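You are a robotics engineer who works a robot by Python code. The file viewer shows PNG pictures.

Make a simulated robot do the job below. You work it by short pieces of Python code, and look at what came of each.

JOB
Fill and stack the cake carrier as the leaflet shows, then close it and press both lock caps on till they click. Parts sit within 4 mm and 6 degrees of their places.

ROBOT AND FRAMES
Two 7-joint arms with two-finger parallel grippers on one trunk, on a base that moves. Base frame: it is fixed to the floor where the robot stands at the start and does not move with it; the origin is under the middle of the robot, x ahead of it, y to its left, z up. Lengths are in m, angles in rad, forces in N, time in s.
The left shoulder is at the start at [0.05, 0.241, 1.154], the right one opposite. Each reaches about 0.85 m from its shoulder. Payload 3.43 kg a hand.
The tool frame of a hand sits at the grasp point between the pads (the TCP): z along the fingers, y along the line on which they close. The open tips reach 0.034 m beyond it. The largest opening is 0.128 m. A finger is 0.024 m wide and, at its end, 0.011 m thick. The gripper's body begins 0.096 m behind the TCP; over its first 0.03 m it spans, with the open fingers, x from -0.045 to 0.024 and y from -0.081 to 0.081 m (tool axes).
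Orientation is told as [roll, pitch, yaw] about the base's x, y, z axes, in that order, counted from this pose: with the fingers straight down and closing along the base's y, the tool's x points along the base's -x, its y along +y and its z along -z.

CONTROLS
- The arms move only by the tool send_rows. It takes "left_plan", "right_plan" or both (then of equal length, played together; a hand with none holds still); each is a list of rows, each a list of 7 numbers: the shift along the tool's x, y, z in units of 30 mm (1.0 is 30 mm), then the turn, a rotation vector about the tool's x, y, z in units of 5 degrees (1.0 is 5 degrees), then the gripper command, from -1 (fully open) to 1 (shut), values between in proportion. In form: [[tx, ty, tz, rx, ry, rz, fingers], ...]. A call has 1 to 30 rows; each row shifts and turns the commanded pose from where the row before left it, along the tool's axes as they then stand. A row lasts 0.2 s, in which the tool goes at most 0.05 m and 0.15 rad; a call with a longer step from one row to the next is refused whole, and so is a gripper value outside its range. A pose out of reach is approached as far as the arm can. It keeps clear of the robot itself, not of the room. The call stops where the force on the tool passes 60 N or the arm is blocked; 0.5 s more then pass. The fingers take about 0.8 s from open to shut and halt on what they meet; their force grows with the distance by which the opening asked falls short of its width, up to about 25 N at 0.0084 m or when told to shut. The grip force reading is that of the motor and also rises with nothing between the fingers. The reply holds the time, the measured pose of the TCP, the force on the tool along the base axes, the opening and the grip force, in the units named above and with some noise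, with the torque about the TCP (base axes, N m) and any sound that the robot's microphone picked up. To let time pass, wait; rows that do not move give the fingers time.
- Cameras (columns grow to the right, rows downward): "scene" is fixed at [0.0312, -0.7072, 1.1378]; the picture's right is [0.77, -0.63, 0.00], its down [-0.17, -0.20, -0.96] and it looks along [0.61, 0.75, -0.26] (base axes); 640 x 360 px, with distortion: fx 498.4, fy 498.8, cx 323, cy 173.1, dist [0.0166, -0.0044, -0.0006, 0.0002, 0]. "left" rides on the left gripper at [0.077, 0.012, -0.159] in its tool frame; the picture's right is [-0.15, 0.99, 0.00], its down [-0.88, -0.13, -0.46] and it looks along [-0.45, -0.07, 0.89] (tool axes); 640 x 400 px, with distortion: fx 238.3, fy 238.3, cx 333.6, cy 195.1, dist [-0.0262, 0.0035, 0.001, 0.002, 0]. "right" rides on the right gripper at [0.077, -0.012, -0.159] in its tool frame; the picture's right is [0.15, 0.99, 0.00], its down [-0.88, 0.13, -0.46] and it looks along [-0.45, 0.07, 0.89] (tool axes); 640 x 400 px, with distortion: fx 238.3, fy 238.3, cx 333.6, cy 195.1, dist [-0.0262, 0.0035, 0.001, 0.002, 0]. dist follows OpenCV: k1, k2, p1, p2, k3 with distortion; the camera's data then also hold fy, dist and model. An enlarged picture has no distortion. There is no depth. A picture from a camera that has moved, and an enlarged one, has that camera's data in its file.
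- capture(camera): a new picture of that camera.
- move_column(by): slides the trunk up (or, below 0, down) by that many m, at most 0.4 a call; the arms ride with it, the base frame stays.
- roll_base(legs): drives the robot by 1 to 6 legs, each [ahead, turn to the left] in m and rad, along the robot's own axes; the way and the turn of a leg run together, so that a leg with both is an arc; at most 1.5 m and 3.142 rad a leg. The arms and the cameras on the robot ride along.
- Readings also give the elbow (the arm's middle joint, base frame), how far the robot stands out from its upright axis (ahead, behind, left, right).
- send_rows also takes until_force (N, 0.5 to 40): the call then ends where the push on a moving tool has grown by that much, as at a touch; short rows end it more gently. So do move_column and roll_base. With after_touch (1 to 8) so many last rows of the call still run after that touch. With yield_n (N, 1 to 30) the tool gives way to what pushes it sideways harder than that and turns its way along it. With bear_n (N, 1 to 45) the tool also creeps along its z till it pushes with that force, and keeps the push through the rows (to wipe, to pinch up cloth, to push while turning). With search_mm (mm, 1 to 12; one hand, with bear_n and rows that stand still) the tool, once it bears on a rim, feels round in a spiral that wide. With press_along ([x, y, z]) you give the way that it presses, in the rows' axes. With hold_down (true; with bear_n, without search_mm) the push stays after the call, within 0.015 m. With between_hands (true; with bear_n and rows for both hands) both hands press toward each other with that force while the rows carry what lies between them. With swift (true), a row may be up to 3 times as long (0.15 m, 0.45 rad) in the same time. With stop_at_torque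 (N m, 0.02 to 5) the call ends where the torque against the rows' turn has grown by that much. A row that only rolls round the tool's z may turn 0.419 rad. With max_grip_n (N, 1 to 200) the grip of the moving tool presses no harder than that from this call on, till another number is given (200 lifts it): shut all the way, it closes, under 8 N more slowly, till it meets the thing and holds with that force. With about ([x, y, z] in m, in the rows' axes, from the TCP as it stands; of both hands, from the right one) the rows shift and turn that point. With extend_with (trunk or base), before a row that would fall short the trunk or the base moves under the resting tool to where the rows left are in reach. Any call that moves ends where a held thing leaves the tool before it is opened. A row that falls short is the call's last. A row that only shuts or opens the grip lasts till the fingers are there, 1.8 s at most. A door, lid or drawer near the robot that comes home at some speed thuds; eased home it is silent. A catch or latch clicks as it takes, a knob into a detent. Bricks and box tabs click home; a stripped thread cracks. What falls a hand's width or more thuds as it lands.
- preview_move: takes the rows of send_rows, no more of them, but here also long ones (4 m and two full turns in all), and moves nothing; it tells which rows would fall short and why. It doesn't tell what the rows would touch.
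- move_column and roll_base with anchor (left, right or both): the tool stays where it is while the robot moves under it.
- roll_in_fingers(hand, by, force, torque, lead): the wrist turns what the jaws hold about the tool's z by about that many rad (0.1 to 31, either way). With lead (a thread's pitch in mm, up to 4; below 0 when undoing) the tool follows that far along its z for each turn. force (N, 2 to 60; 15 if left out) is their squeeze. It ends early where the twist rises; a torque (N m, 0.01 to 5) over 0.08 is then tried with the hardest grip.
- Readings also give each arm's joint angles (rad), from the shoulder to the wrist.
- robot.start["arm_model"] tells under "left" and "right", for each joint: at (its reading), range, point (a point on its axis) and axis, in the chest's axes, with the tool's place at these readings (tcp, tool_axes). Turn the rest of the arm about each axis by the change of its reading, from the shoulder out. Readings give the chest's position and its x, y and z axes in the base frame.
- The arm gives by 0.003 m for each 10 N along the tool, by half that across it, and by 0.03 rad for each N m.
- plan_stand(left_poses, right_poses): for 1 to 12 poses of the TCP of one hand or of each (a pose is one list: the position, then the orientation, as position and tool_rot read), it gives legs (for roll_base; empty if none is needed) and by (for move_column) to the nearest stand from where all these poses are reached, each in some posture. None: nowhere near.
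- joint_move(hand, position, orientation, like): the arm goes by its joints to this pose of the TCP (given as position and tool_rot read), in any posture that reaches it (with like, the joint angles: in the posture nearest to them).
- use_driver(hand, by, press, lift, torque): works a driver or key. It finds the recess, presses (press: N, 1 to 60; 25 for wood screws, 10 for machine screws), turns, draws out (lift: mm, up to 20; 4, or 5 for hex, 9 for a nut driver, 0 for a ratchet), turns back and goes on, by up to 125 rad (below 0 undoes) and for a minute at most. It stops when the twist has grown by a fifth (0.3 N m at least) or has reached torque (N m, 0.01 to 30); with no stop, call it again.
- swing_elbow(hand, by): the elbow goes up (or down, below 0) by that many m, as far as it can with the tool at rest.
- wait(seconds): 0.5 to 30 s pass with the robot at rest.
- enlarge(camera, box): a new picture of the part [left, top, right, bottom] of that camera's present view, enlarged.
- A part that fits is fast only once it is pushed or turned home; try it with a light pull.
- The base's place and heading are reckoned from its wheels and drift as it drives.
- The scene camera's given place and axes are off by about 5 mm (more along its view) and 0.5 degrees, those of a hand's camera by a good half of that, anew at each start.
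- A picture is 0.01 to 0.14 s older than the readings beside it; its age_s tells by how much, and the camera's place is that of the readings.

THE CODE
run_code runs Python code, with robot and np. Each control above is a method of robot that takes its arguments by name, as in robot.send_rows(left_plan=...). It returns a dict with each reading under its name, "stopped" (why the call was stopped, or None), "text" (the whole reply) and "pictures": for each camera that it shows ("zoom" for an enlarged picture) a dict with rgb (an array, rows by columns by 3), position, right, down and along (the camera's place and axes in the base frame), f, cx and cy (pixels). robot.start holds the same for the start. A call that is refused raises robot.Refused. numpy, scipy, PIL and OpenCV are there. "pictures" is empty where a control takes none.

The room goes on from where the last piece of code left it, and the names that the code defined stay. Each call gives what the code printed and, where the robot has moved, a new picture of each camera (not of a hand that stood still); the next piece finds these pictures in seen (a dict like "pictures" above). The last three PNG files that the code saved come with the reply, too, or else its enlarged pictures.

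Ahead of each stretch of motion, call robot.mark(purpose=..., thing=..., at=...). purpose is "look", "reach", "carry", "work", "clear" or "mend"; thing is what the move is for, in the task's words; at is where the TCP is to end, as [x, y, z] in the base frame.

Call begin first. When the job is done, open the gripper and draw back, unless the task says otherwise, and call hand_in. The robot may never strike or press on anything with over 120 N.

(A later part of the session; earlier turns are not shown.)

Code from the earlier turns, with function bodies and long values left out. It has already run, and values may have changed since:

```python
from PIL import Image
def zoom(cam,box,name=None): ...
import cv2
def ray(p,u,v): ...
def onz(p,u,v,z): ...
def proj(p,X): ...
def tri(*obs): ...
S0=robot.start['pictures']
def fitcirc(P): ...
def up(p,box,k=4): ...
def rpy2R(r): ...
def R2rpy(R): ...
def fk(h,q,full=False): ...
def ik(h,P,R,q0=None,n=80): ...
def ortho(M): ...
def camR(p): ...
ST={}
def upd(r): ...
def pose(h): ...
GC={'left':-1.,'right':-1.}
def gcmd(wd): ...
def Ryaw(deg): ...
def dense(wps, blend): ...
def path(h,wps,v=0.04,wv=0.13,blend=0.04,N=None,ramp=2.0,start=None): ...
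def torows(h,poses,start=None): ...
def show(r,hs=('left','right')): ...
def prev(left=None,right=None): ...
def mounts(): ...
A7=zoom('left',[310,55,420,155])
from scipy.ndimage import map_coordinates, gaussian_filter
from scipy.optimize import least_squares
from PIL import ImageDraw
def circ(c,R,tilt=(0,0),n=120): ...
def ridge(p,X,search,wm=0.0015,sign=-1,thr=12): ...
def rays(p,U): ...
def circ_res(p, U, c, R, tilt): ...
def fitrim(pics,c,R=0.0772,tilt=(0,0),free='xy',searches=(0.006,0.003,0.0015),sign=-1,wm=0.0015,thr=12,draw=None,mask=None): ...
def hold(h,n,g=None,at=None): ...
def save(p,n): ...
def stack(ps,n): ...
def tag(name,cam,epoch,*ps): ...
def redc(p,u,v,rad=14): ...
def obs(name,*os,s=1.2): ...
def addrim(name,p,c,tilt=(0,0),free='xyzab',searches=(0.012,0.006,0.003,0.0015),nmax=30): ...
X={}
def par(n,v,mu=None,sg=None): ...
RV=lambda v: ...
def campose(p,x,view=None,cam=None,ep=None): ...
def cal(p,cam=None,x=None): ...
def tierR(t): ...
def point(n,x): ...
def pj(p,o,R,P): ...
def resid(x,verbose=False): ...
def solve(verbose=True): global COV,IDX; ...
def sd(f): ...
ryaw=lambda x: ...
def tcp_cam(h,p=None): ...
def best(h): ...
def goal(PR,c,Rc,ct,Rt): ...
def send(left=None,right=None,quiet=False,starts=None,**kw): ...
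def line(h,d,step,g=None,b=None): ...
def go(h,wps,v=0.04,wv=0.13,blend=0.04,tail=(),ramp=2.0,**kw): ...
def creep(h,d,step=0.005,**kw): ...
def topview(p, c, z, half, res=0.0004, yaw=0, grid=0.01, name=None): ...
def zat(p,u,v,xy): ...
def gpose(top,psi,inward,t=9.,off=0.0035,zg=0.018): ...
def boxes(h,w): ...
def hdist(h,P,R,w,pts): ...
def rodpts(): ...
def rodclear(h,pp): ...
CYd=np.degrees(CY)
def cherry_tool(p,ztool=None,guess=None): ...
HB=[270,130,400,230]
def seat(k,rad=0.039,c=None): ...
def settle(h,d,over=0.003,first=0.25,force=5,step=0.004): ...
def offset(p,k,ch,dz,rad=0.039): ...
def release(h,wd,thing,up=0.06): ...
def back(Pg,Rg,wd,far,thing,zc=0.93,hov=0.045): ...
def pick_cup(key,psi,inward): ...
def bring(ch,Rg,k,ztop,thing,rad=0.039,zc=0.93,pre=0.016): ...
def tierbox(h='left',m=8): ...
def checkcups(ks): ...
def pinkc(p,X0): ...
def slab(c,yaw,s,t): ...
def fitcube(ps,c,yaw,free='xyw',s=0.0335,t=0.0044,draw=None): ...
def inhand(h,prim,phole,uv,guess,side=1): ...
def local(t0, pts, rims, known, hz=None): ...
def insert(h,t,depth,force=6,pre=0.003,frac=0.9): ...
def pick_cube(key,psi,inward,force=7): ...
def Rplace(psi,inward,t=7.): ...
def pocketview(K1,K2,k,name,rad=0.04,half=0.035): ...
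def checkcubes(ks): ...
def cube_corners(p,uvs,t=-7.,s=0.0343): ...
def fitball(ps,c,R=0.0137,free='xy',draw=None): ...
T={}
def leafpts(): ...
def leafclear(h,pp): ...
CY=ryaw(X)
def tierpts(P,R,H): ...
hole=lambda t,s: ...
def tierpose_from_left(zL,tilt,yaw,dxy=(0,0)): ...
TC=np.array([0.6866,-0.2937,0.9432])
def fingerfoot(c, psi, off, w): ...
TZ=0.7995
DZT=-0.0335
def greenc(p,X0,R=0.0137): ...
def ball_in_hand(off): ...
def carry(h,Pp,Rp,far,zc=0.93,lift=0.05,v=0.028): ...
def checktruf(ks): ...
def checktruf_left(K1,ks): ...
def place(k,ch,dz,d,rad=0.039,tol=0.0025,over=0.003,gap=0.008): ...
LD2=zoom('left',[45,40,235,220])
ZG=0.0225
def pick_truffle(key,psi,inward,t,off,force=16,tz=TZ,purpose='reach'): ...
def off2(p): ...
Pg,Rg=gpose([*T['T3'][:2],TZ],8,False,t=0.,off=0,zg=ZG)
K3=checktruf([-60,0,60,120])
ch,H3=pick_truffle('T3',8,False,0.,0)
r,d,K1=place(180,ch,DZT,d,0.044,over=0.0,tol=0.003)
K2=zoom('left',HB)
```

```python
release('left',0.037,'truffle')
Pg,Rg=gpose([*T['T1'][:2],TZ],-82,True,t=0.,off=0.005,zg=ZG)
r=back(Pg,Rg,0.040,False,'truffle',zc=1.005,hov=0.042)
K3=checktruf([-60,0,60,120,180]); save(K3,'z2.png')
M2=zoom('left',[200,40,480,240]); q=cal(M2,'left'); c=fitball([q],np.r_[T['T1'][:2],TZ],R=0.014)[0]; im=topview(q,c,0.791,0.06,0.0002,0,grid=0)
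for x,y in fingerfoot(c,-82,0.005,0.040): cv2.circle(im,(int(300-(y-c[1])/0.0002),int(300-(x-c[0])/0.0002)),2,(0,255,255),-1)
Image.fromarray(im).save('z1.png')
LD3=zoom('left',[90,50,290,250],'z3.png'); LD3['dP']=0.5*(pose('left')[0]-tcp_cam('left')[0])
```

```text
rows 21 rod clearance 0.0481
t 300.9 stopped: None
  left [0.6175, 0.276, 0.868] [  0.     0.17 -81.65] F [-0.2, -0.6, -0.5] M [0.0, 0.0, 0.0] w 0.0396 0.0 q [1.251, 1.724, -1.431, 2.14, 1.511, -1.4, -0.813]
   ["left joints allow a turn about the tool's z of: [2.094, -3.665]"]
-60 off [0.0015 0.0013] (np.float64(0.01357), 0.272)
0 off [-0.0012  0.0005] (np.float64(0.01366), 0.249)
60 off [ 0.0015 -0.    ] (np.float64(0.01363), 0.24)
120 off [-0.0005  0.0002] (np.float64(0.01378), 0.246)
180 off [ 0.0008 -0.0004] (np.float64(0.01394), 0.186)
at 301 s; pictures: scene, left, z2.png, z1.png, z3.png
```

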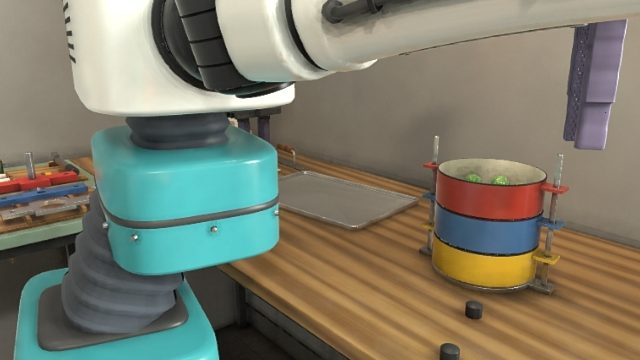

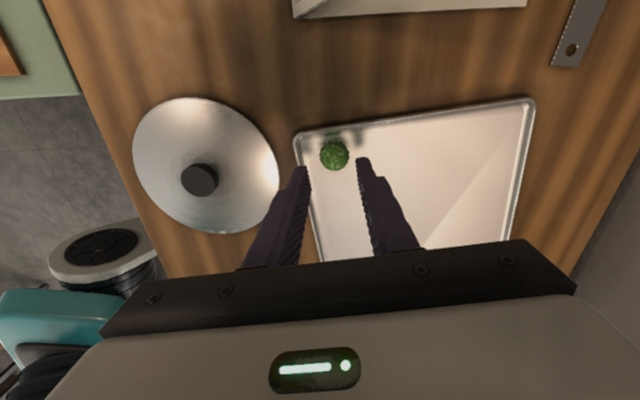

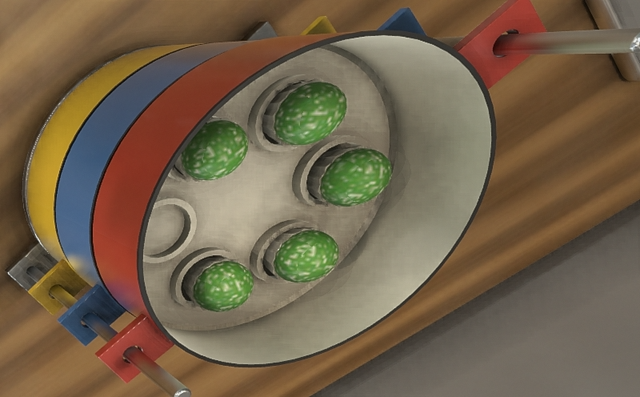

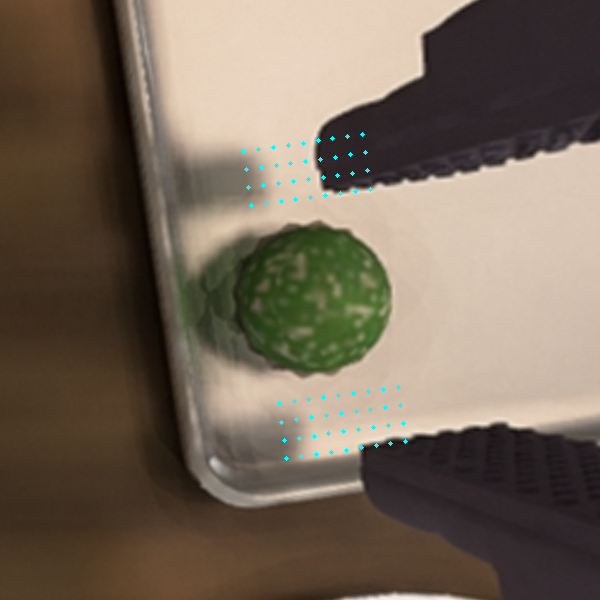

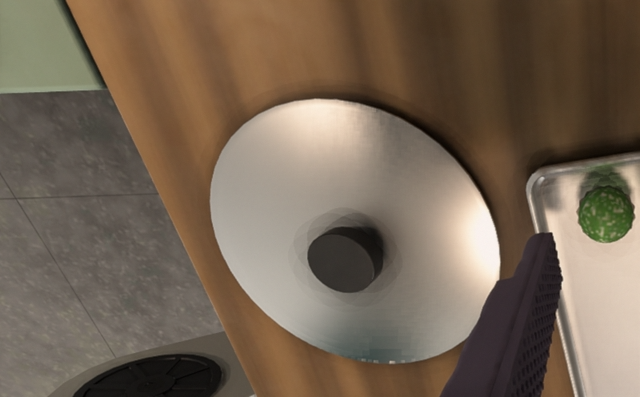

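```python
ch,H3=pick_truffle('T1',-82,True,0.,0.005)
r=bring(ch,Rplace(CYd-120,True,0.),-120,0.9119,'truffle',rad=0.044,zc=1.01,pre=0.024); assert not r['stopped']
K1=zoom('left',tierbox()); K2=zoom('left',HB); stack([H3,K2],'z1.png'); save(K1,'z2.png')
d=offset(K1,-120,ch,DZT,0.044)
```

```text
(array([0.6186, 0.2807, 0.7995]), np.float64(0.01406), 0.197)
height error -0.0005
t 303.6 stopped: None
  left [0.621, 0.2788, 0.822] [  0.29  -0.06 -82.16] F [-0.27, 0.24, 0.13] M [0.01, 0.05, -0.03] w 0.0284 14.4 q [1.169, 1.686, -1.508, 2.091, 1.436, -1.253, -0.817]
   ["left joints allow a turn about the tool's z of: [2.094, -3.665]"]
(array([0.6192, 0.2802, 0.7991]), np.float64(0.0141), 0.241) in tool [0.0034 0.0002 0.0221]
rows 30 rod clearance 0.0339
t 309.4 stopped: None
  left [0.6689, -0.3322, 0.9915] [   0.     -0.11 -111.15] F [-0.6, 0.3, 0.1] M [0.01, -0.08, 0.0] w 0.0284 14.6 q [1.684, -0.309, -1.447, 0.871, 1.599, -1.709, -0.562]
   ["left hand out of reach, approached as far as the arm can: row 28 (row 28: the arm would meet the robot's body; short by 0.018 m and 0.0 rad)", "left joints allow a turn about the tool's z of: [2.443, -3.491]"]
z1.png [397, 397]
tier (array([ 0.686 , -0.2946,  0.9433]), 0.0771, array([0., 0.]), [101], 0.027) to seat [ 0.0008 -0.0047 -0.0583]
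at 309 s; pictures: scene, left, z3.png, z1.png, z2.png
```

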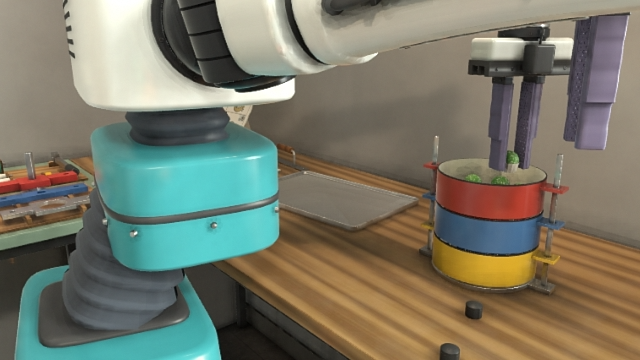

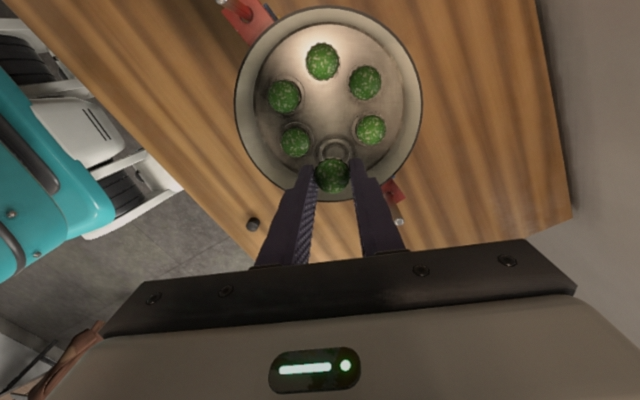

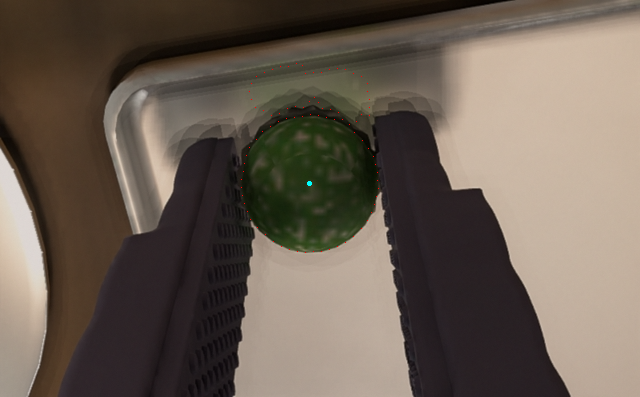

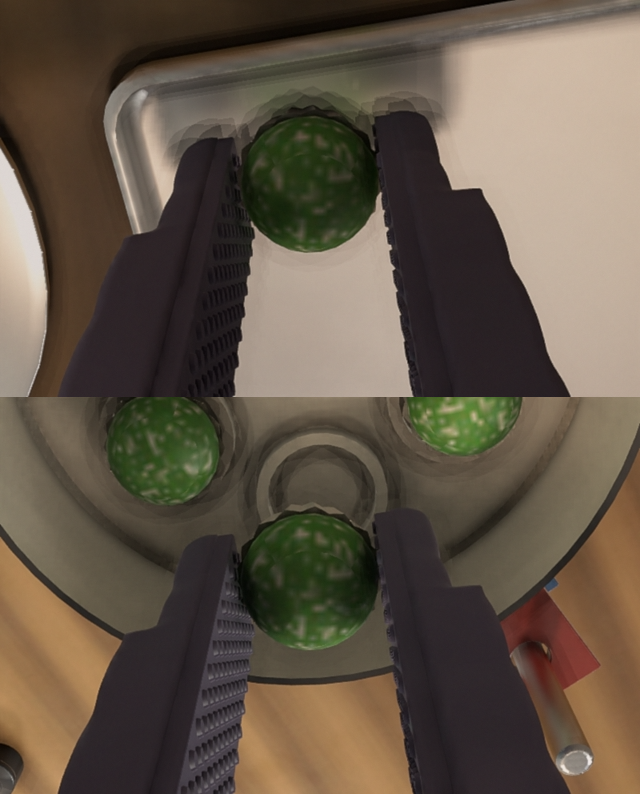

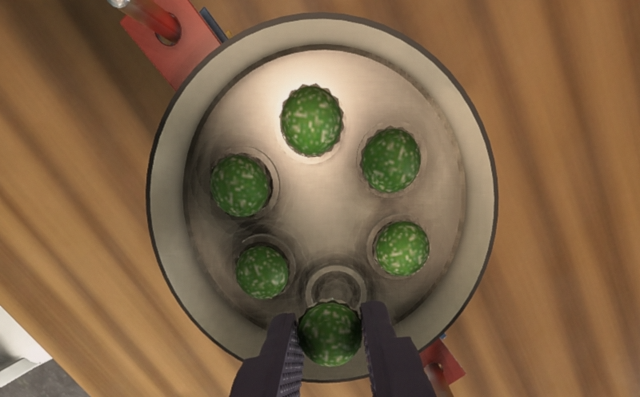

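```python
print(r['text'])
b=best('left'); Rn=Rplace(CYd-120,True,4.5); obj=b[0]+b[1]@ch
tgt=obj+[0.9*d[0],0.9*d[1],d[2]+0.03]
pp=path('left',[(tgt-Rn@ch,Rn)],start=b,v=0.012,wv=0.04); pp2=pp+[(pp[-1][0]-[0,0,0.01*(i+1)],Rn,1.0) for i in range(3)]
print(robot.preview_move(left_plan=torows('left',pp2,b))['text'])
```

```text
time: 309.4
left_position: [0.6689, -0.3322, 0.9915]
left_tool_rot: [0.0, -0.002, -1.94]
left_wrist_force: [-0.6, 0.3, 0.1]
left_moment: [0.01, -0.08, 0.0]
left_grip_width: 0.0284
left_gripper_force: 14.6
left_joint angles: [1.684, -0.309, -1.447, 0.871, 1.599, -1.709, -0.562]
left_elbow: [0.593, -0.0453, 1.1876]
left hand out of reach, approached as far as the arm can: row 28 (row 28: the arm would meet the robot's body; short by 0.018 m and 0.0 rad)
right_position: [0.5309, -0.4888, 1.0699]
right_tool_rot: [0.002, -0.003, -0.877]
right_wrist_force: [-0.4, 0.0, -0.1]
right_moment: [0.02, -0.01, 0.01]
right_grip_width: 0.0294
right_gripper_force: 0.1
right_joint angles: [1.84, 1.203, -1.342, 2.037, -1.257, 1.948, -1.552]
right_elbow: [0.3082, -0.6553, 1.1891]
left joints allow a turn about the tool's z of: [2.443, -3.491]
trunk travel left (down, up): [-0.321, 0.08]
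robot x, y, heading: [0.2375, -0.1096, -0.189]
stands out: [0.535, 0.28, 0.304, 0.589]
chest position: [0.2373, -0.1078, 1.1514]
chest axes: [[0.9821, -0.1885, -0.0001], [0.1885, 0.9821, 0.0004], [0.0001, -0.0004, 1.0]]
every row is in reach
at 309 s; pictures: scene
```

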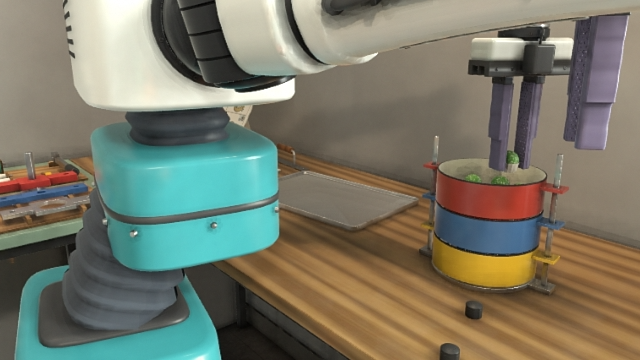

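```python
robot.mark(purpose='carry',thing='truffle',at=list(map(float,pp2[-1][0])))
r=send(left=pp,starts={'left':b})
chb=ch+[0,0,0.017]; K1=zoom('left',tierbox()); K2=zoom('left',HB); d=offset(K1,-120,chb,DZT-0.017,0.044); stack([K1,K2],'z1.png')
```

```text
t 310.9 stopped: None
  left [0.6686, -0.3367, 0.9648] [  -0.11   -4.18 -111.1 ] F [0.1, 0.1, 0.0] M [-0.01, -0.03, -0.01] w 0.0284 14.4 q [1.641, -0.253, -1.482, 0.941, 1.623, -1.607, -0.55]
   ["left joints allow a turn about the tool's z of: [2.443, -3.491]"]
tier (array([ 0.6851, -0.2937,  0.9446]), 0.0771, array([0., 0.]), [78], 0.032) to seat [ 0.0007  0.0012 -0.0307]
z1.png [397, 397]
at 311 s; pictures: scene, left, z1.png
```

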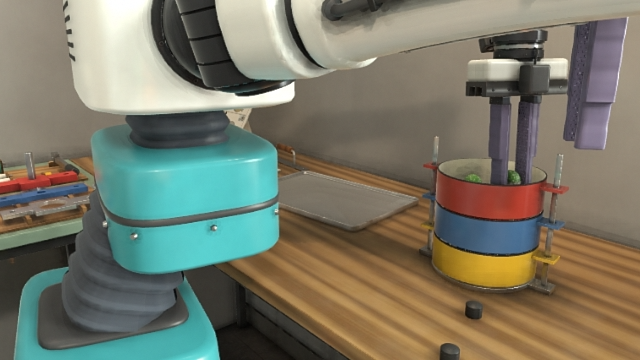

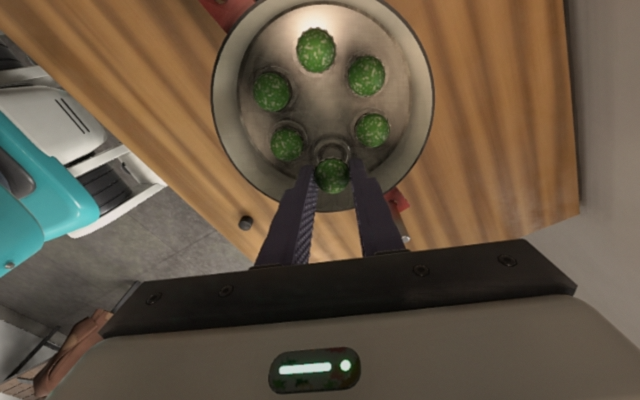

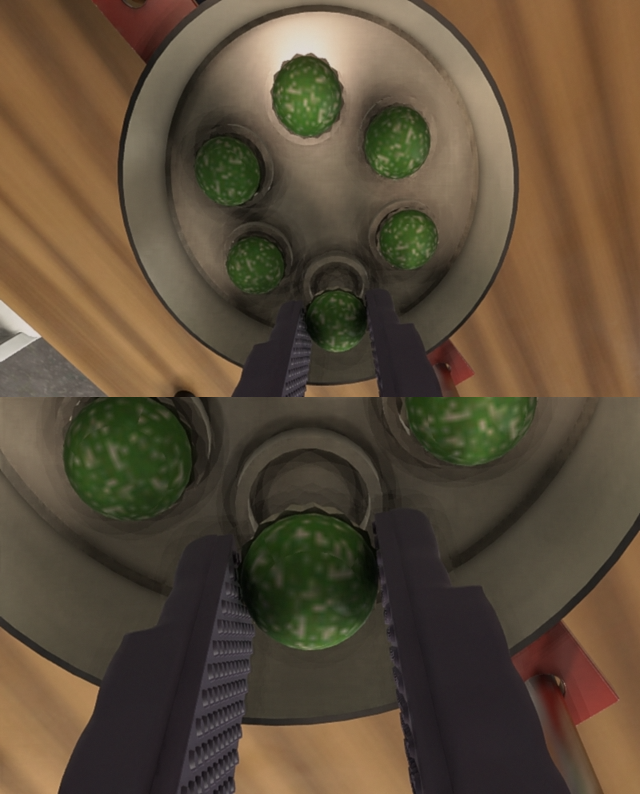

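```python
r=settle('left',d*[0.5,0.5,1],over=0.001,first=0.2,force=4,step=0.005)
K1=zoom('left',tierbox()); K2=zoom('left',HB); d=offset(K1,-120,chb,DZT-0.017,0.044); stack([K1,K2],'z1.png')
```

```text
t 313.1 stopped: stopped in row 7 (left hand): the force on the tool changed by as much as was asked; the commanded pose now lies on the row's line, as far along as the tool got
  left [0.6678, -0.3358, 0.9362] [  -0.11   -4.18 -111.1 ] F [0.4, 0.6, 1.3] M [0.04, -0.02, 0.0] w 0.0284 14.5 q [1.588, -0.244, -1.504, 0.965, 1.588, -1.571, -0.539]
   ["left joints allow a turn about the tool's z of: [2.443, -3.491]", "stopped in row 7 (left hand): the force on the tool changed by as much as was asked; the commanded pose now lies on the row's line, as far along as the tool got"]
moved [-0.0011  0.0007 -0.0278] asked [ 0.0003  0.0006 -0.0307]
tier (array([ 0.6847, -0.2943,  0.9451]), 0.0771, array([0., 0.]), [64], 0.023) to seat [ 0.0015  0.0003 -0.0032]
z1.png [397, 397]
at 313 s; pictures: scene, left, z1.png
```

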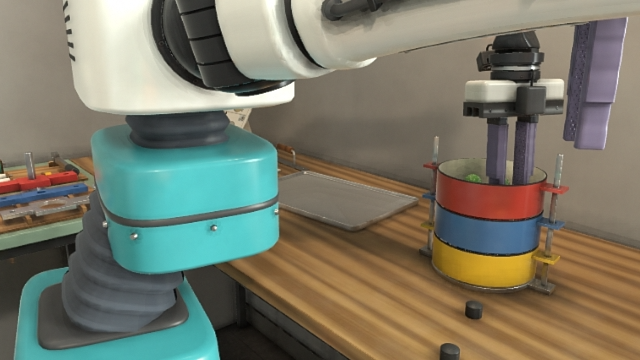

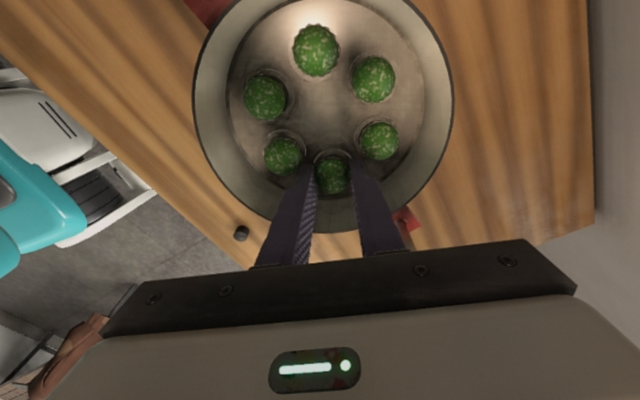

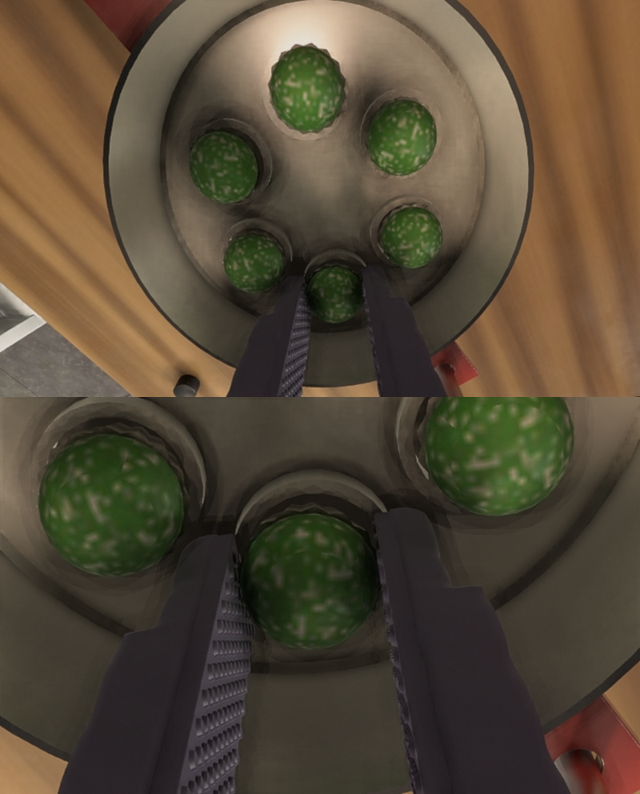

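```python
release('left',0.0345,'truffle')
K1=zoom('left',tierbox()); checktruf_left(K1,[-60,0,60,120,180,-120]); V7=zoom('left',[190,0,440,250])
stack([K1,LD2],'z1.png'); save(LD3,'z2.png')
Image.fromarray(S0['scene']['rgb'][180:225,160:250]).resize((900,450),Image.BICUBIC).save('z3.png')
```

```text
-60 off [0.0009 0.0008] (np.float64(0.01389), 0.144)
0 off [-0.0014  0.0005] (np.float64(0.01394), 0.097)
60 off [ 0.0012 -0.0002] (np.float64(0.01385), 0.107)
120 off [-0.001  0.   ] (np.float64(0.01424), 0.106)
180 off [-0.0001  0.0005] (np.float64(0.01411), 0.131)
-120 off [-0.0016 -0.0001] (np.float64(0.01432), 0.154)
z1.png [397, 397]
at 315 s; pictures: scene, left, z1.png, z2.png, z3.png
```

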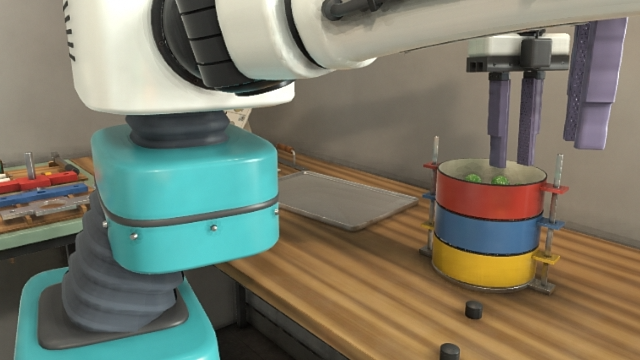

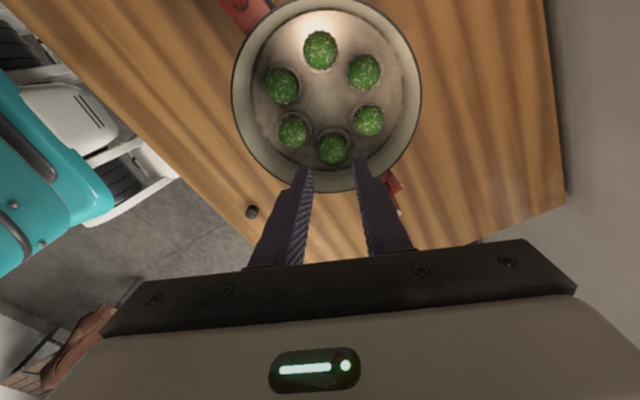

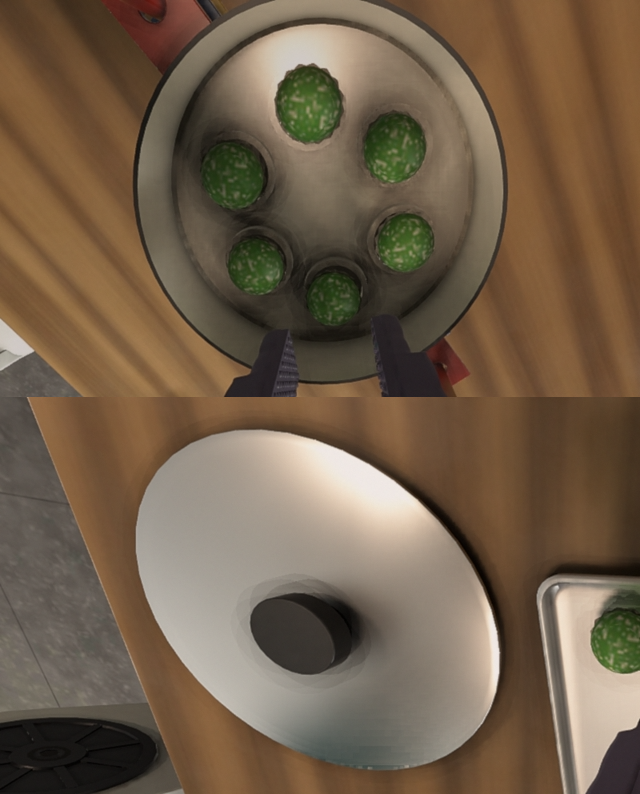

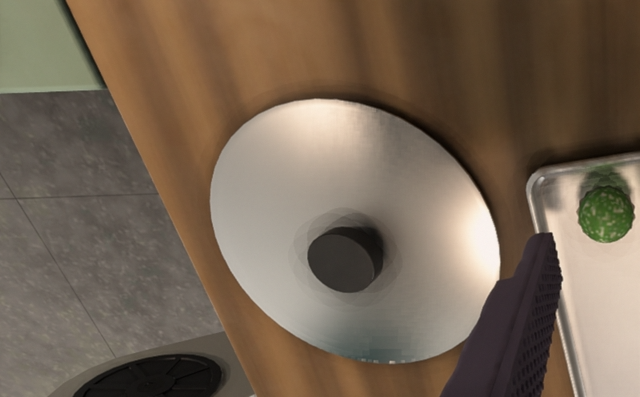

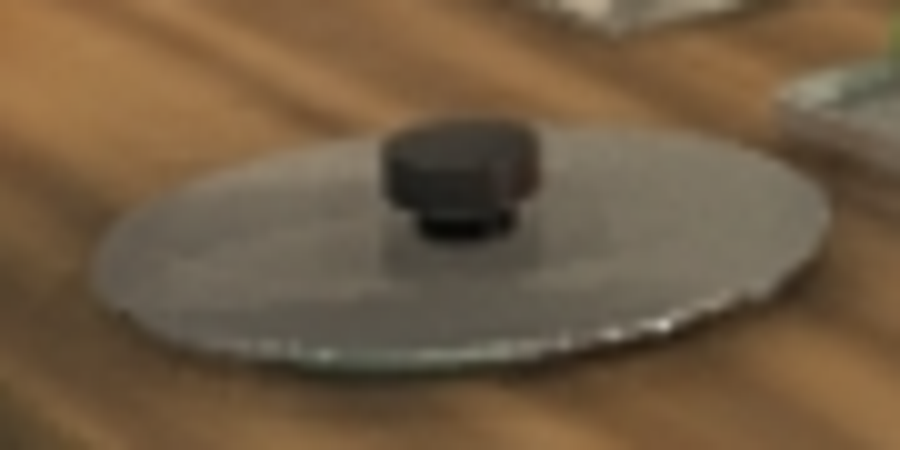

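```python
q2,q3,q7=cal(LD2,'left'),cal(LD3,'left'),cal(A7); s0=cal(dict(S0['scene']),'scene')
for q,p in((q2,LD2),(q3,LD3)): q['position']=q['position']+p['dP']
KN,e=tri((q2,292,237),(q3,341,260),(q7,319,216),(s0,205.6,194.2)); print('knob top',KN,e)
print('knob R',fitcirc(np.array([onz(q3,u,v,KN[2]) for u,v in[(307,256),(375,264),(337,227),(345,293)]])),fitcirc(np.array([onz(q7,u,v,KN[2]) for u,v in[(282,216),(356,214),(319,177),(319,255)]])))
for z in(0.783,0.787,0.791):
    print(z,fitcirc(np.array([onz(q3,u,v,z) for u,v in[(210,196),(500,265),(318,98),(392,364)]])),fitcirc(np.array([onz(q7,u,v,z) for u,v in[(154,210),(477,188),(325,27),(308,369)]])),fitcirc(np.array([onz(q2,u,v,z) for u,v in[(135,148),(499,265),(245,32),(395,374)]])))
for nm,(u,v) in {'head low side':(198.0,198.5),'neck base side':(201.3,202),'disc left':(168.7,206.5),'disc right':(242.8,200.7)}.items(): print(nm,zat(s0,u,v,KN),np.linalg.norm(zat(s0,u,v,KN)[:2]-KN[:2]))
```

```text
knob top [0.4814 0.2593 0.8081] [0.0016, 0.0009, 0.001, 0.001]
knob R (array([0.4815, 0.2595]), np.float64(0.018000962530580124), np.float64(0.0007874092284998375)) (array([0.4825, 0.2586]), np.float64(0.01728126358179691), np.float64(8.99066018326353e-06))
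0.783 (array([0.4782, 0.2562]), np.float64(0.0798696095998467), np.float64(9.843437753172721e-05)) (array([0.4833, 0.2595]), np.float64(0.07900452929031318), np.float64(3.132891071896869e-05)) (array([0.4757, 0.2554]), np.float64(0.08001398744266681), np.float64(0.0002729503253610219))
0.787 (array([0.4805, 0.2577]), np.float64(0.07855501306373766), np.float64(9.681421821972732e-05)) (array([0.4828, 0.2591]), np.float64(0.07835049995185356), np.float64(3.10695581611372e-05)) (array([0.4787, 0.2571]), np.float64(0.07867856106674562), np.float64(0.00026839480856386965))
0.791 (array([0.4828, 0.2593]), np.float64(0.07724041652762817), np.float64(9.519405890776271e-05)) (array([0.4823, 0.2587]), np.float64(0.07769647061339761), np.float64(3.081020560328914e-05)) (array([0.4817, 0.2587]), np.float64(0.07734313469082782), np.float64(0.0002638392917666986))
head low side [0.4671 0.2657 0.799 ] 0.015728113428018175
neck base side [0.4729 0.2631 0.7905] 0.00935295758164344
disc left [0.4093 0.2866 0.7879] 0.07708382982778443
disc right [0.5507 0.2206 0.7881] 0.0793365679553486
at 315 s; pictures: none, as the robot has not moved
```

```python
PL=np.array([KN[0],KN[1],0.8265]); RL=Ryaw(-35)
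b=best('left'); e1=np.array([np.cos(CY),np.sin(CY),0])
pp=path('left',[(np.r_[b[0][:2],1.012],b[1]),(np.r_[X['rodL'][:2],1.012]-0.07*e1,Ryaw(-95)),((0.60,0.12,0.94),Ryaw(-55),gcmd(0.056)),(PL+[0,0,0.09],RL),(PL+[0,0,0.045],RL)],start=b,blend=[0.015,0.06,0.12,0.04],v=0.042)
print(len(pp),rodclear('left',pp),leafclear('left',pp)); pv=robot.preview_move(left_plan=torows('left',pp+[(PL,RL,gcmd(0.056))],b)); print(pv['text'])
if 'every row' in pv['text']:
    robot.mark(purpose='reach',thing='lid',at=list(map(float,PL)))
    r=send(left=pp,starts={'left':b})
    K3=checktruf([-60,0,60,120,180]); a1=zoom('right',[470,80,560,170]); H1=zoom('left',[220,60,450,250]); stack([a1,H1],'z1.png')
```

```text
19 0.0285 0.1435
left hand would fall short: row 16, 17 (row 16: joint 4 at its end (1 is at the shoulder); short by 0.042 m and 0.07 rad; another posture of the arm reaches the last pose; with extend_with the robot looks for a place from which the rows are in reach)
at 315 s; pictures: scene
```

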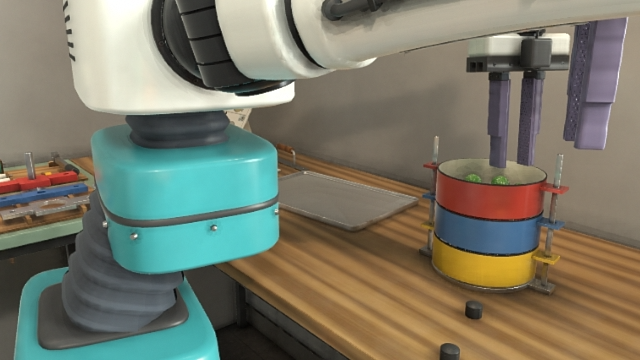

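```python
KC=np.array([KN[0],KN[1],0.803])
PL,RL=gpose(KC,-137,True,t=12.,off=0,zg=0.0255)
pp=path('left',[(np.r_[b[0][:2],1.012],b[1]),(np.r_[X['rodL'][:2],1.012]-0.07*e1,Rplace(-115,True,6)),((0.60,0.13,0.93),Rplace(-130,True,11),gcmd(0.056)),(PL+[0,0,0.075],RL),(PL+[0,0,0.04],RL)],start=b,blend=[0.015,0.06,0.12,0.03],v=0.042)
print(len(pp),rodclear('left',pp),leafclear('left',pp)); pv=robot.preview_move(left_plan=torows('left',pp+[(PL,RL,gcmd(0.056))],b)); print(pv['text'])
if 'every row' in pv['text']:
    robot.mark(purpose='reach',thing='lid',at=list(map(float,PL)))
    r=send(left=pp,starts={'left':b})
    K3=checktruf([-60,0,60,120,180]); a1=zoom('right',[470,80,560,170]); H1=zoom('left',[220,60,450,250]); stack([a1,H1],'z1.png')
```

```text
19 0.0284 0.1064
every row is in reach
t 319.4 stopped: None
  left [0.4894, 0.2641, 0.866] [   0.    -12.2  -137.05] F [0.4, -0.4, -0.3] M [0.01, -0.03, 0.03] w 0.0556 0.0 q [1.234, 2.046, -1.567, 2.358, 1.676, -1.323, -1.932]
   ["left joints allow a turn about the tool's z of: [1.047, -4.887]"]
-60 off [0.0015 0.0013] (np.float64(0.01358), 0.263)
0 off [-0.0011  0.0006] (np.float64(0.0136), 0.275)
60 off [0.0015 0.    ] (np.float64(0.01362), 0.251)
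120 off [-0.0004  0.0002] (np.float64(0.01374), 0.291)
180 off [0.0003 0.0007] (np.float64(0.01391), 0.146)
z1.png [397, 397]
at 319 s; pictures: scene, left, z1.png
```

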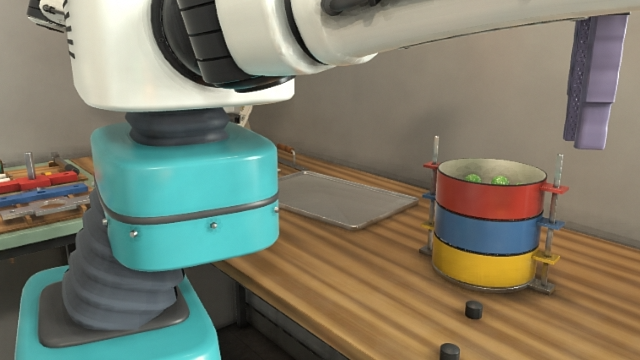

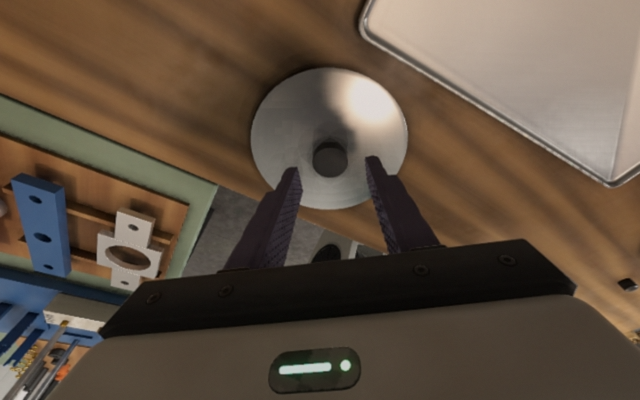

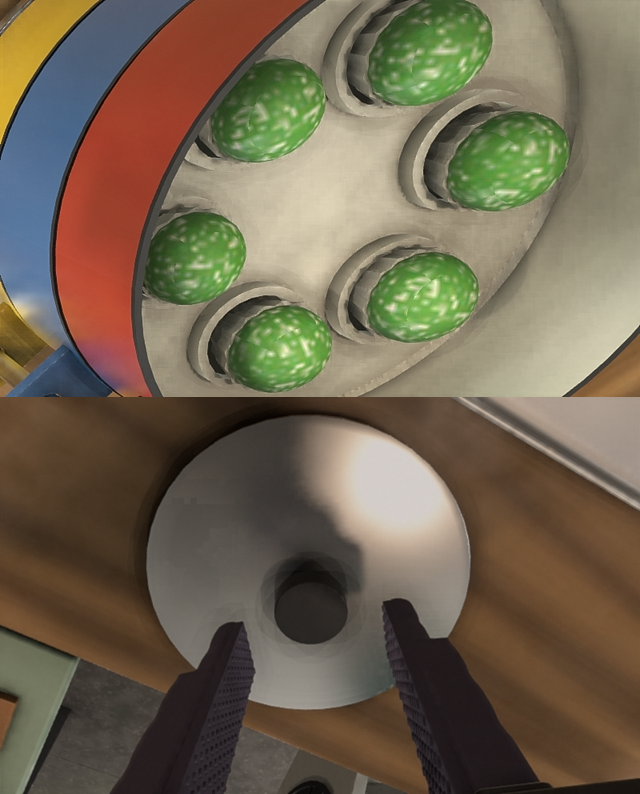

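```python
qL=cal(K1,'left'); cL=fitrim([qL],TC,R=0.0771,free='xyz')[0]; qL['position']=qL['position']+TC-cL
qR=cal(K3,'right'); cR=fitrim([qR],TC,R=0.0771,free='xyz')[0]; qR2=cal(a1,'right'); qR2['position']=qR2['position']+TC-cR
for k in(-60,0,60,120,180,-120):
    f=fitball([qL,qR2],np.r_[seat(k,0.044),0.9115],R=0.0139,free='xyz'); print(k,f[0]-np.r_[seat(k,0.044),TC[2]],f[2])
def stepedge(p,Xc,search,chan):
    a=gaussian_filter(p['rgb'].astype(float),(0.7,0.7,0)); g=chan(a); U=proj(p,Xc); Tn=np.roll(U,-1,0)-np.roll(U,1,0); Tn/=np.linalg.norm(Tn,axis=1)[:,None]; Nn=np.c_[Tn[:,1],-Tn[:,0]]
    if ((U-U.mean(0))*Nn).sum()<0: Nn=-Nn
    sc=p['f']/((Xc-p['position'])@p['along']); out=[]; H,W=g.shape
    for i in range(len(U)):
        S=max(3.,search*sc[i]); t=np.arange(-S,S+0.01,0.2)
        if not(S<U[i,0]<W-S and S<U[i,1]<H-S): continue
        pr_=map_coordinates(g,[U[i,1]+Nn[i,1]*t,U[i,0]+Nn[i,0]*t],order=1); dg=np.gradient(gaussian_filter(pr_,2))*5; k=np.argmax(dg)
        if 0<k<len(t)-1 and dg[k]>0.025: out.append(U[i]+Nn[i]*t[k])
    return np.array(out)
def fitdisc(p,c,R,free='xy',tilt=(0,0),chan=lambda a:(a[...,0]-a[...,2])/(a[...,0]+8),draw=None,searches=(0.005,0.002,0.001)):
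    x=dict(x=c[0],y=c[1],z=c[2],R=R,a=tilt[0],b=tilt[1]); un=lambda x:((x['x'],x['y'],x['z']),x['R'],(x['a'],x['b']))
    for S in searches:
        E=stepedge(p,circ(*un(x)),S,chan)
        def res(v):
            y=dict(x); y.update(zip(free,v)); return circ_res(p,E,*un(y))*1000
        s=least_squares(res,[x[k] for k in free],loss='cauchy',f_scale=max(0.15,S*150),x_scale=[0.01 if k in'ab' else 0.001 for k in free]); x.update(zip(free,s.x))
    if draw:
        im=Image.fromarray(p['rgb']).copy(); d_=ImageDraw.Draw(im); [d_.point(tuple(u),fill=(255,0,0)) for u in proj(p,circ(*un(x)))]; [d_.point(tuple(u),fill=(0,255,0)) for u in E]; im.save(draw)
    return np.array(un(x)[0]),round(x['R'],5),np.degrees(un(x)[2]),len(E),round(float(np.median(np.abs(s.fun))),3)
q=cal(H1,'left'); dP=0.5*(pose('left')[0]-tcp_cam('left')[0]); f=fitdisc(q,[KN[0],KN[1],0.789-dP[2]],0.078,free='xyR',draw='z2.png'); print(f,onz(q,311,213,0.808-dP[2]),dP)
c=f[0]+dP; PL,RL=gpose([c[0],c[1],0.803],-137,True,t=12.,off=0,zg=0.0255)
assert np.linalg.norm(c[:2]-KN[:2])<0.005
r=go('left',[(PL+[0,0,0.025],RL),(PL,RL)],v=0.015,blend=0.005,quiet=True)
r=send(left=hold('left',1,1.0),max_grip_n=200)
LB=[200,60,470,260]; H2=zoom('left',LB); P,R=tcp_cam('left'); dP=0.5*(pose('left')[0]-P)
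f=fitdisc(cal(H2,'left'),[c[0],c[1],0.789-dP[2]],0.078,free='xyR',draw='z1.png'); print(f,'in tool',R.T@(f[0]-P),best('left')[0]-PL); LR=f[1]; cl=R.T@(f[0]-P); RLg=R
```

```text
-60 [ 0.001   0.0011 -0.0314] 0.139
0 [-0.0014  0.0005 -0.0318] 0.131
60 [ 0.0013 -0.0003 -0.0316] 0.118
120 [-0.0007 -0.0001 -0.0313] 0.25
180 [ 0.0002  0.0007 -0.0314] 0.167
-120 [-0.0012  0.0001 -0.0315] 0.269
(array([0.4809, 0.2587, 0.7885]), np.float64(0.07826), array([0., 0.]), 102, 0.081) [0.4821 0.2592 0.8075] [-0.      0.0003  0.0005]
t 321.8 stopped: None
  left [0.4856, 0.2633, 0.8289] [   0.34  -12.15 -137.05] F [0.03, 0.09, 0.04] M [-0.04, -0.01, -0.04] w 0.0329 24.9 q [1.199, 2.012, -1.684, 2.34, 1.583, -1.199, -1.927]
   ["left joints allow a turn about the tool's z of: [1.047, -4.887]"]
(array([0.48  , 0.2572, 0.7885]), np.float64(0.07823), array([0., 0.]), 101, 0.078) in tool [0.0029 0.     0.0397] [-0.0001 -0.0004  0.0005]
at 322 s; pictures: scene, left, z2.png, z1.png
```

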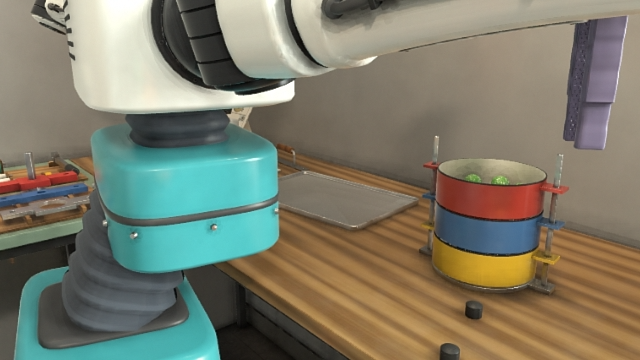

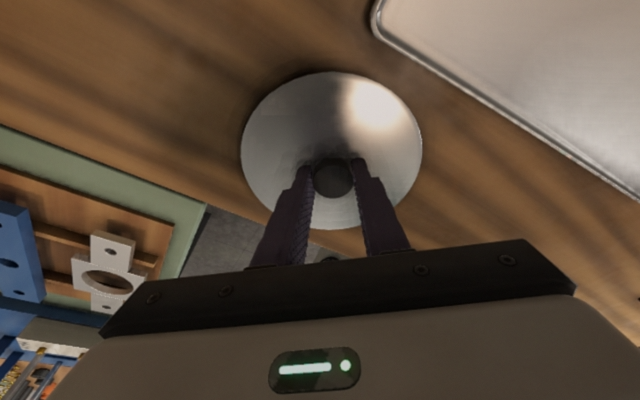

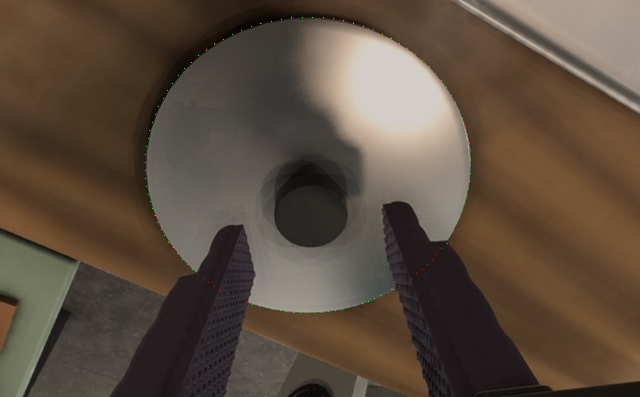

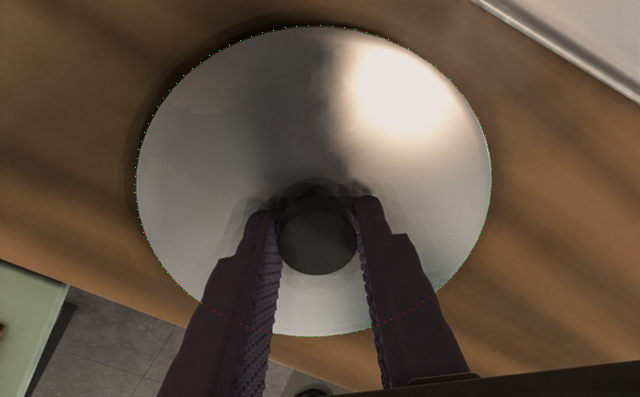

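```python
import inspect
ps={c:robot.capture(camera=c)['pictures'][c] for c in('scene','left','right')}
for c in ps: save(ps[c],f'now_{c}.png')
b=best('left'); print(b[0],np.degrees(R2rpy(b[1])),GC, ST.get('left_joints'), [k for k in ST])
```

```text
[0.4847 0.2622 0.8284] [   0.3284  -12.0927 -137.1176] {'left': 1.0, 'right': 0.53125} None ['stopped', 'text', 'time', 'left_position', 'left_tool_rot', 'left_wrist_force', 'left_mean force', 'left_moment', 'left_grip_width', 'left_gripper_force', 'left_joint angles', 'left_elbow', 'right_position', 'right_tool_rot', 'right_wrist_force', 'right_mean force', 'right_moment', 'right_grip_width', 'right_gripper_force', 'right_joint angles', 'right_elbow', 'trunk travel left (down, up)', 'robot x, y, heading', 'stands out', 'chest position', 'chest axes', "left joints allow a turn about the tool's z of", "right joints allow a turn about the tool's z of", 'stopped in row 4 (right hand)', 'stopped in row 5 (right hand)', 'stopped in row 3 (left hand)', 'stopped in row 5 (left hand)', 'stopped in row 4 (left hand)', 'stopped in row 6 (left hand)', 'heard', 'stopped in row 13 (left hand)', 'stopped in row 10 (left hand)', 'stopped in row 9 (left hand)', 'left hand out of reach, approached as far as the arm can', 'stopped in row 7 (left hand)']
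at 322 s; pictures: now_scene.png, now_left.png, now_right.png
```

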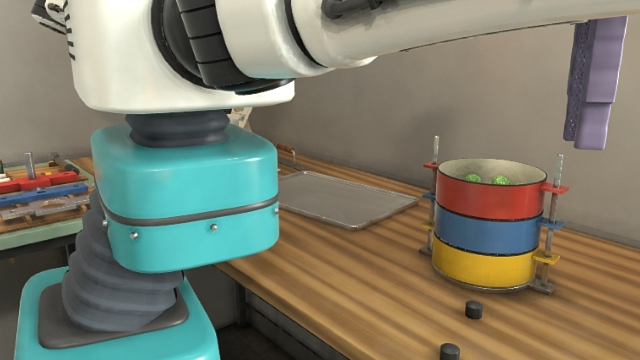

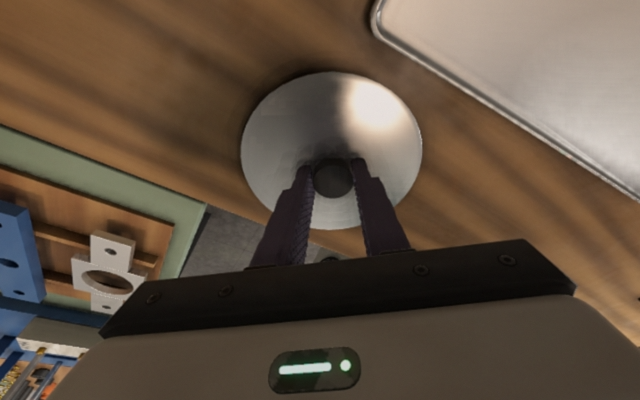

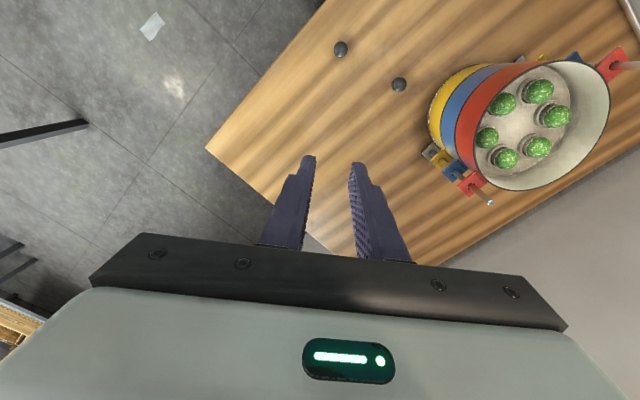

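```python
b=best('left'); RL0=b[1]; 
Rl=lambda d: Ryaw(d)@RL0
Rend=Rl(87); Pend=TC+[0,0,0.0095+0.014]-Rend@cl
print(Pend,np.degrees(R2rpy(Rend)))
wps=[(b[0]+[0.003,-0.002,0.04],RL0),((0.595,0.13,0.93),Rl(22)),((0.665,-0.07,1.055),Rl(58)),(np.r_[Pend[:2],1.056],Rend),(Pend,Rend)]
pp=path('left',wps,v=0.03,wv=0.10,blend=0.03,start=b,ramp=3)
print(len(pp),rodclear('left',pp),leafclear('left',pp))
def lidclear(pp):
    m=9
    for p,R,g in pp:
        c=p+R@cl
        for k in('rodL','rodR'):
            dh=np.linalg.norm((c-X[k])[:2])-0.0783-0.004; dz=c[2]-0.0095-X[k][2]
            m=min(m,max(dh,dz))
    return m
dense_pp=path('left',wps,v=0.003,wv=0.10,blend=0.03,start=b)
print(lidclear(dense_pp))
prev(left=pp[1::2]+[pp[-1]])
for p,R,g in pp: print(np.round(p,3),round(np.degrees(R2rpy(R))[2],1))
```

```text
[ 0.6825 -0.2973  0.9273] [-179.6716   12.0927   44.1176]
54 -0.004 0.095
0.01233666970099193
28 rows: left hand would fall short: row 3, 4, 5, 6, 7, 8, 9, 10, 11, 12, 13, 14, 15, 16, 17, 18, 19, 20, 21, 22, 23, 24, 25, 26, 27, 28 (row 3: joint 4 at its end (1 is at the shoulder); short by 0.016 m and 0.209 rad; no clear posture reaches the last pose from here; with extend_with the robot looks for a place from which the rows are in reach)
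[0.485 0.262 0.833] -137.1
[0.487 0.261 0.848] -137.2
[0.49  0.257 0.861] -137.6
[0.494 0.252 0.868] -137.9
[0.498 0.248 0.872] -137.9
[0.501 0.244 0.876] -137.6
[0.505 0.24  0.878] -137.1
[0.508 0.235 0.88 ] -136.3
[0.512 0.231 0.882] -135.2
[0.515 0.227 0.884] -133.7
[0.518 0.223 0.886] -131.9
[0.522 0.219 0.888] -129.5
[0.525 0.215 0.89 ] -126.6
[0.529 0.211 0.892] -123.1
[0.532 0.207 0.894] -118.6
[0.535 0.202 0.896] -113.3
[0.539 0.198 0.898] -106.8
[0.542 0.194 0.9  ] -99.2
[0.546 0.19  0.902] -90.6
[0.549 0.186 0.904] -81.4
[0.552 0.182 0.906] -71.9
[0.556 0.178 0.907] -62.9
[0.559 0.173 0.909] -54.8
[0.563 0.169 0.911] -47.8
[0.566 0.165 0.913] -41.9
[0.569 0.161 0.915] -37.0
[0.573 0.157 0.917] -33.1
[0.576 0.153 0.919] -29.8
[0.58  0.149 0.921] -27.2
[0.583 0.144 0.924] -25.0
[0.587 0.138 0.927] -23.1
[0.592 0.131 0.93 ] -21.3
[0.597 0.121 0.936] -19.3
[0.605 0.1   0.949] -15.5
[0.614 0.076 0.964] -11.2
[0.622 0.052 0.979] -6.8
[0.631 0.027 0.994] -2.4
[0.639 0.003 1.009] 2.0
[ 0.648 -0.021  1.025] 6.3
[ 0.656 -0.046  1.04 ] 10.7
[ 0.664 -0.072  1.051] 15.1
[ 0.667 -0.101  1.055] 19.1
[ 0.67  -0.131  1.055] 22.9
[ 0.672 -0.161  1.055] 26.7
[ 0.674 -0.191  1.056] 30.5
[ 0.677 -0.221  1.056] 34.3
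[ 0.679 -0.25   1.056] 38.1
[ 0.681 -0.28   1.054] 41.9
[ 0.682 -0.297  1.032] 44.1
[ 0.683 -0.297  1.002] 44.1
[ 0.683 -0.297  0.972] 44.1
[ 0.683 -0.297  0.947] 44.1
[ 0.683 -0.297  0.932] 44.1
[ 0.683 -0.297  0.927] 44.1
at 322 s; pictures: scene
```

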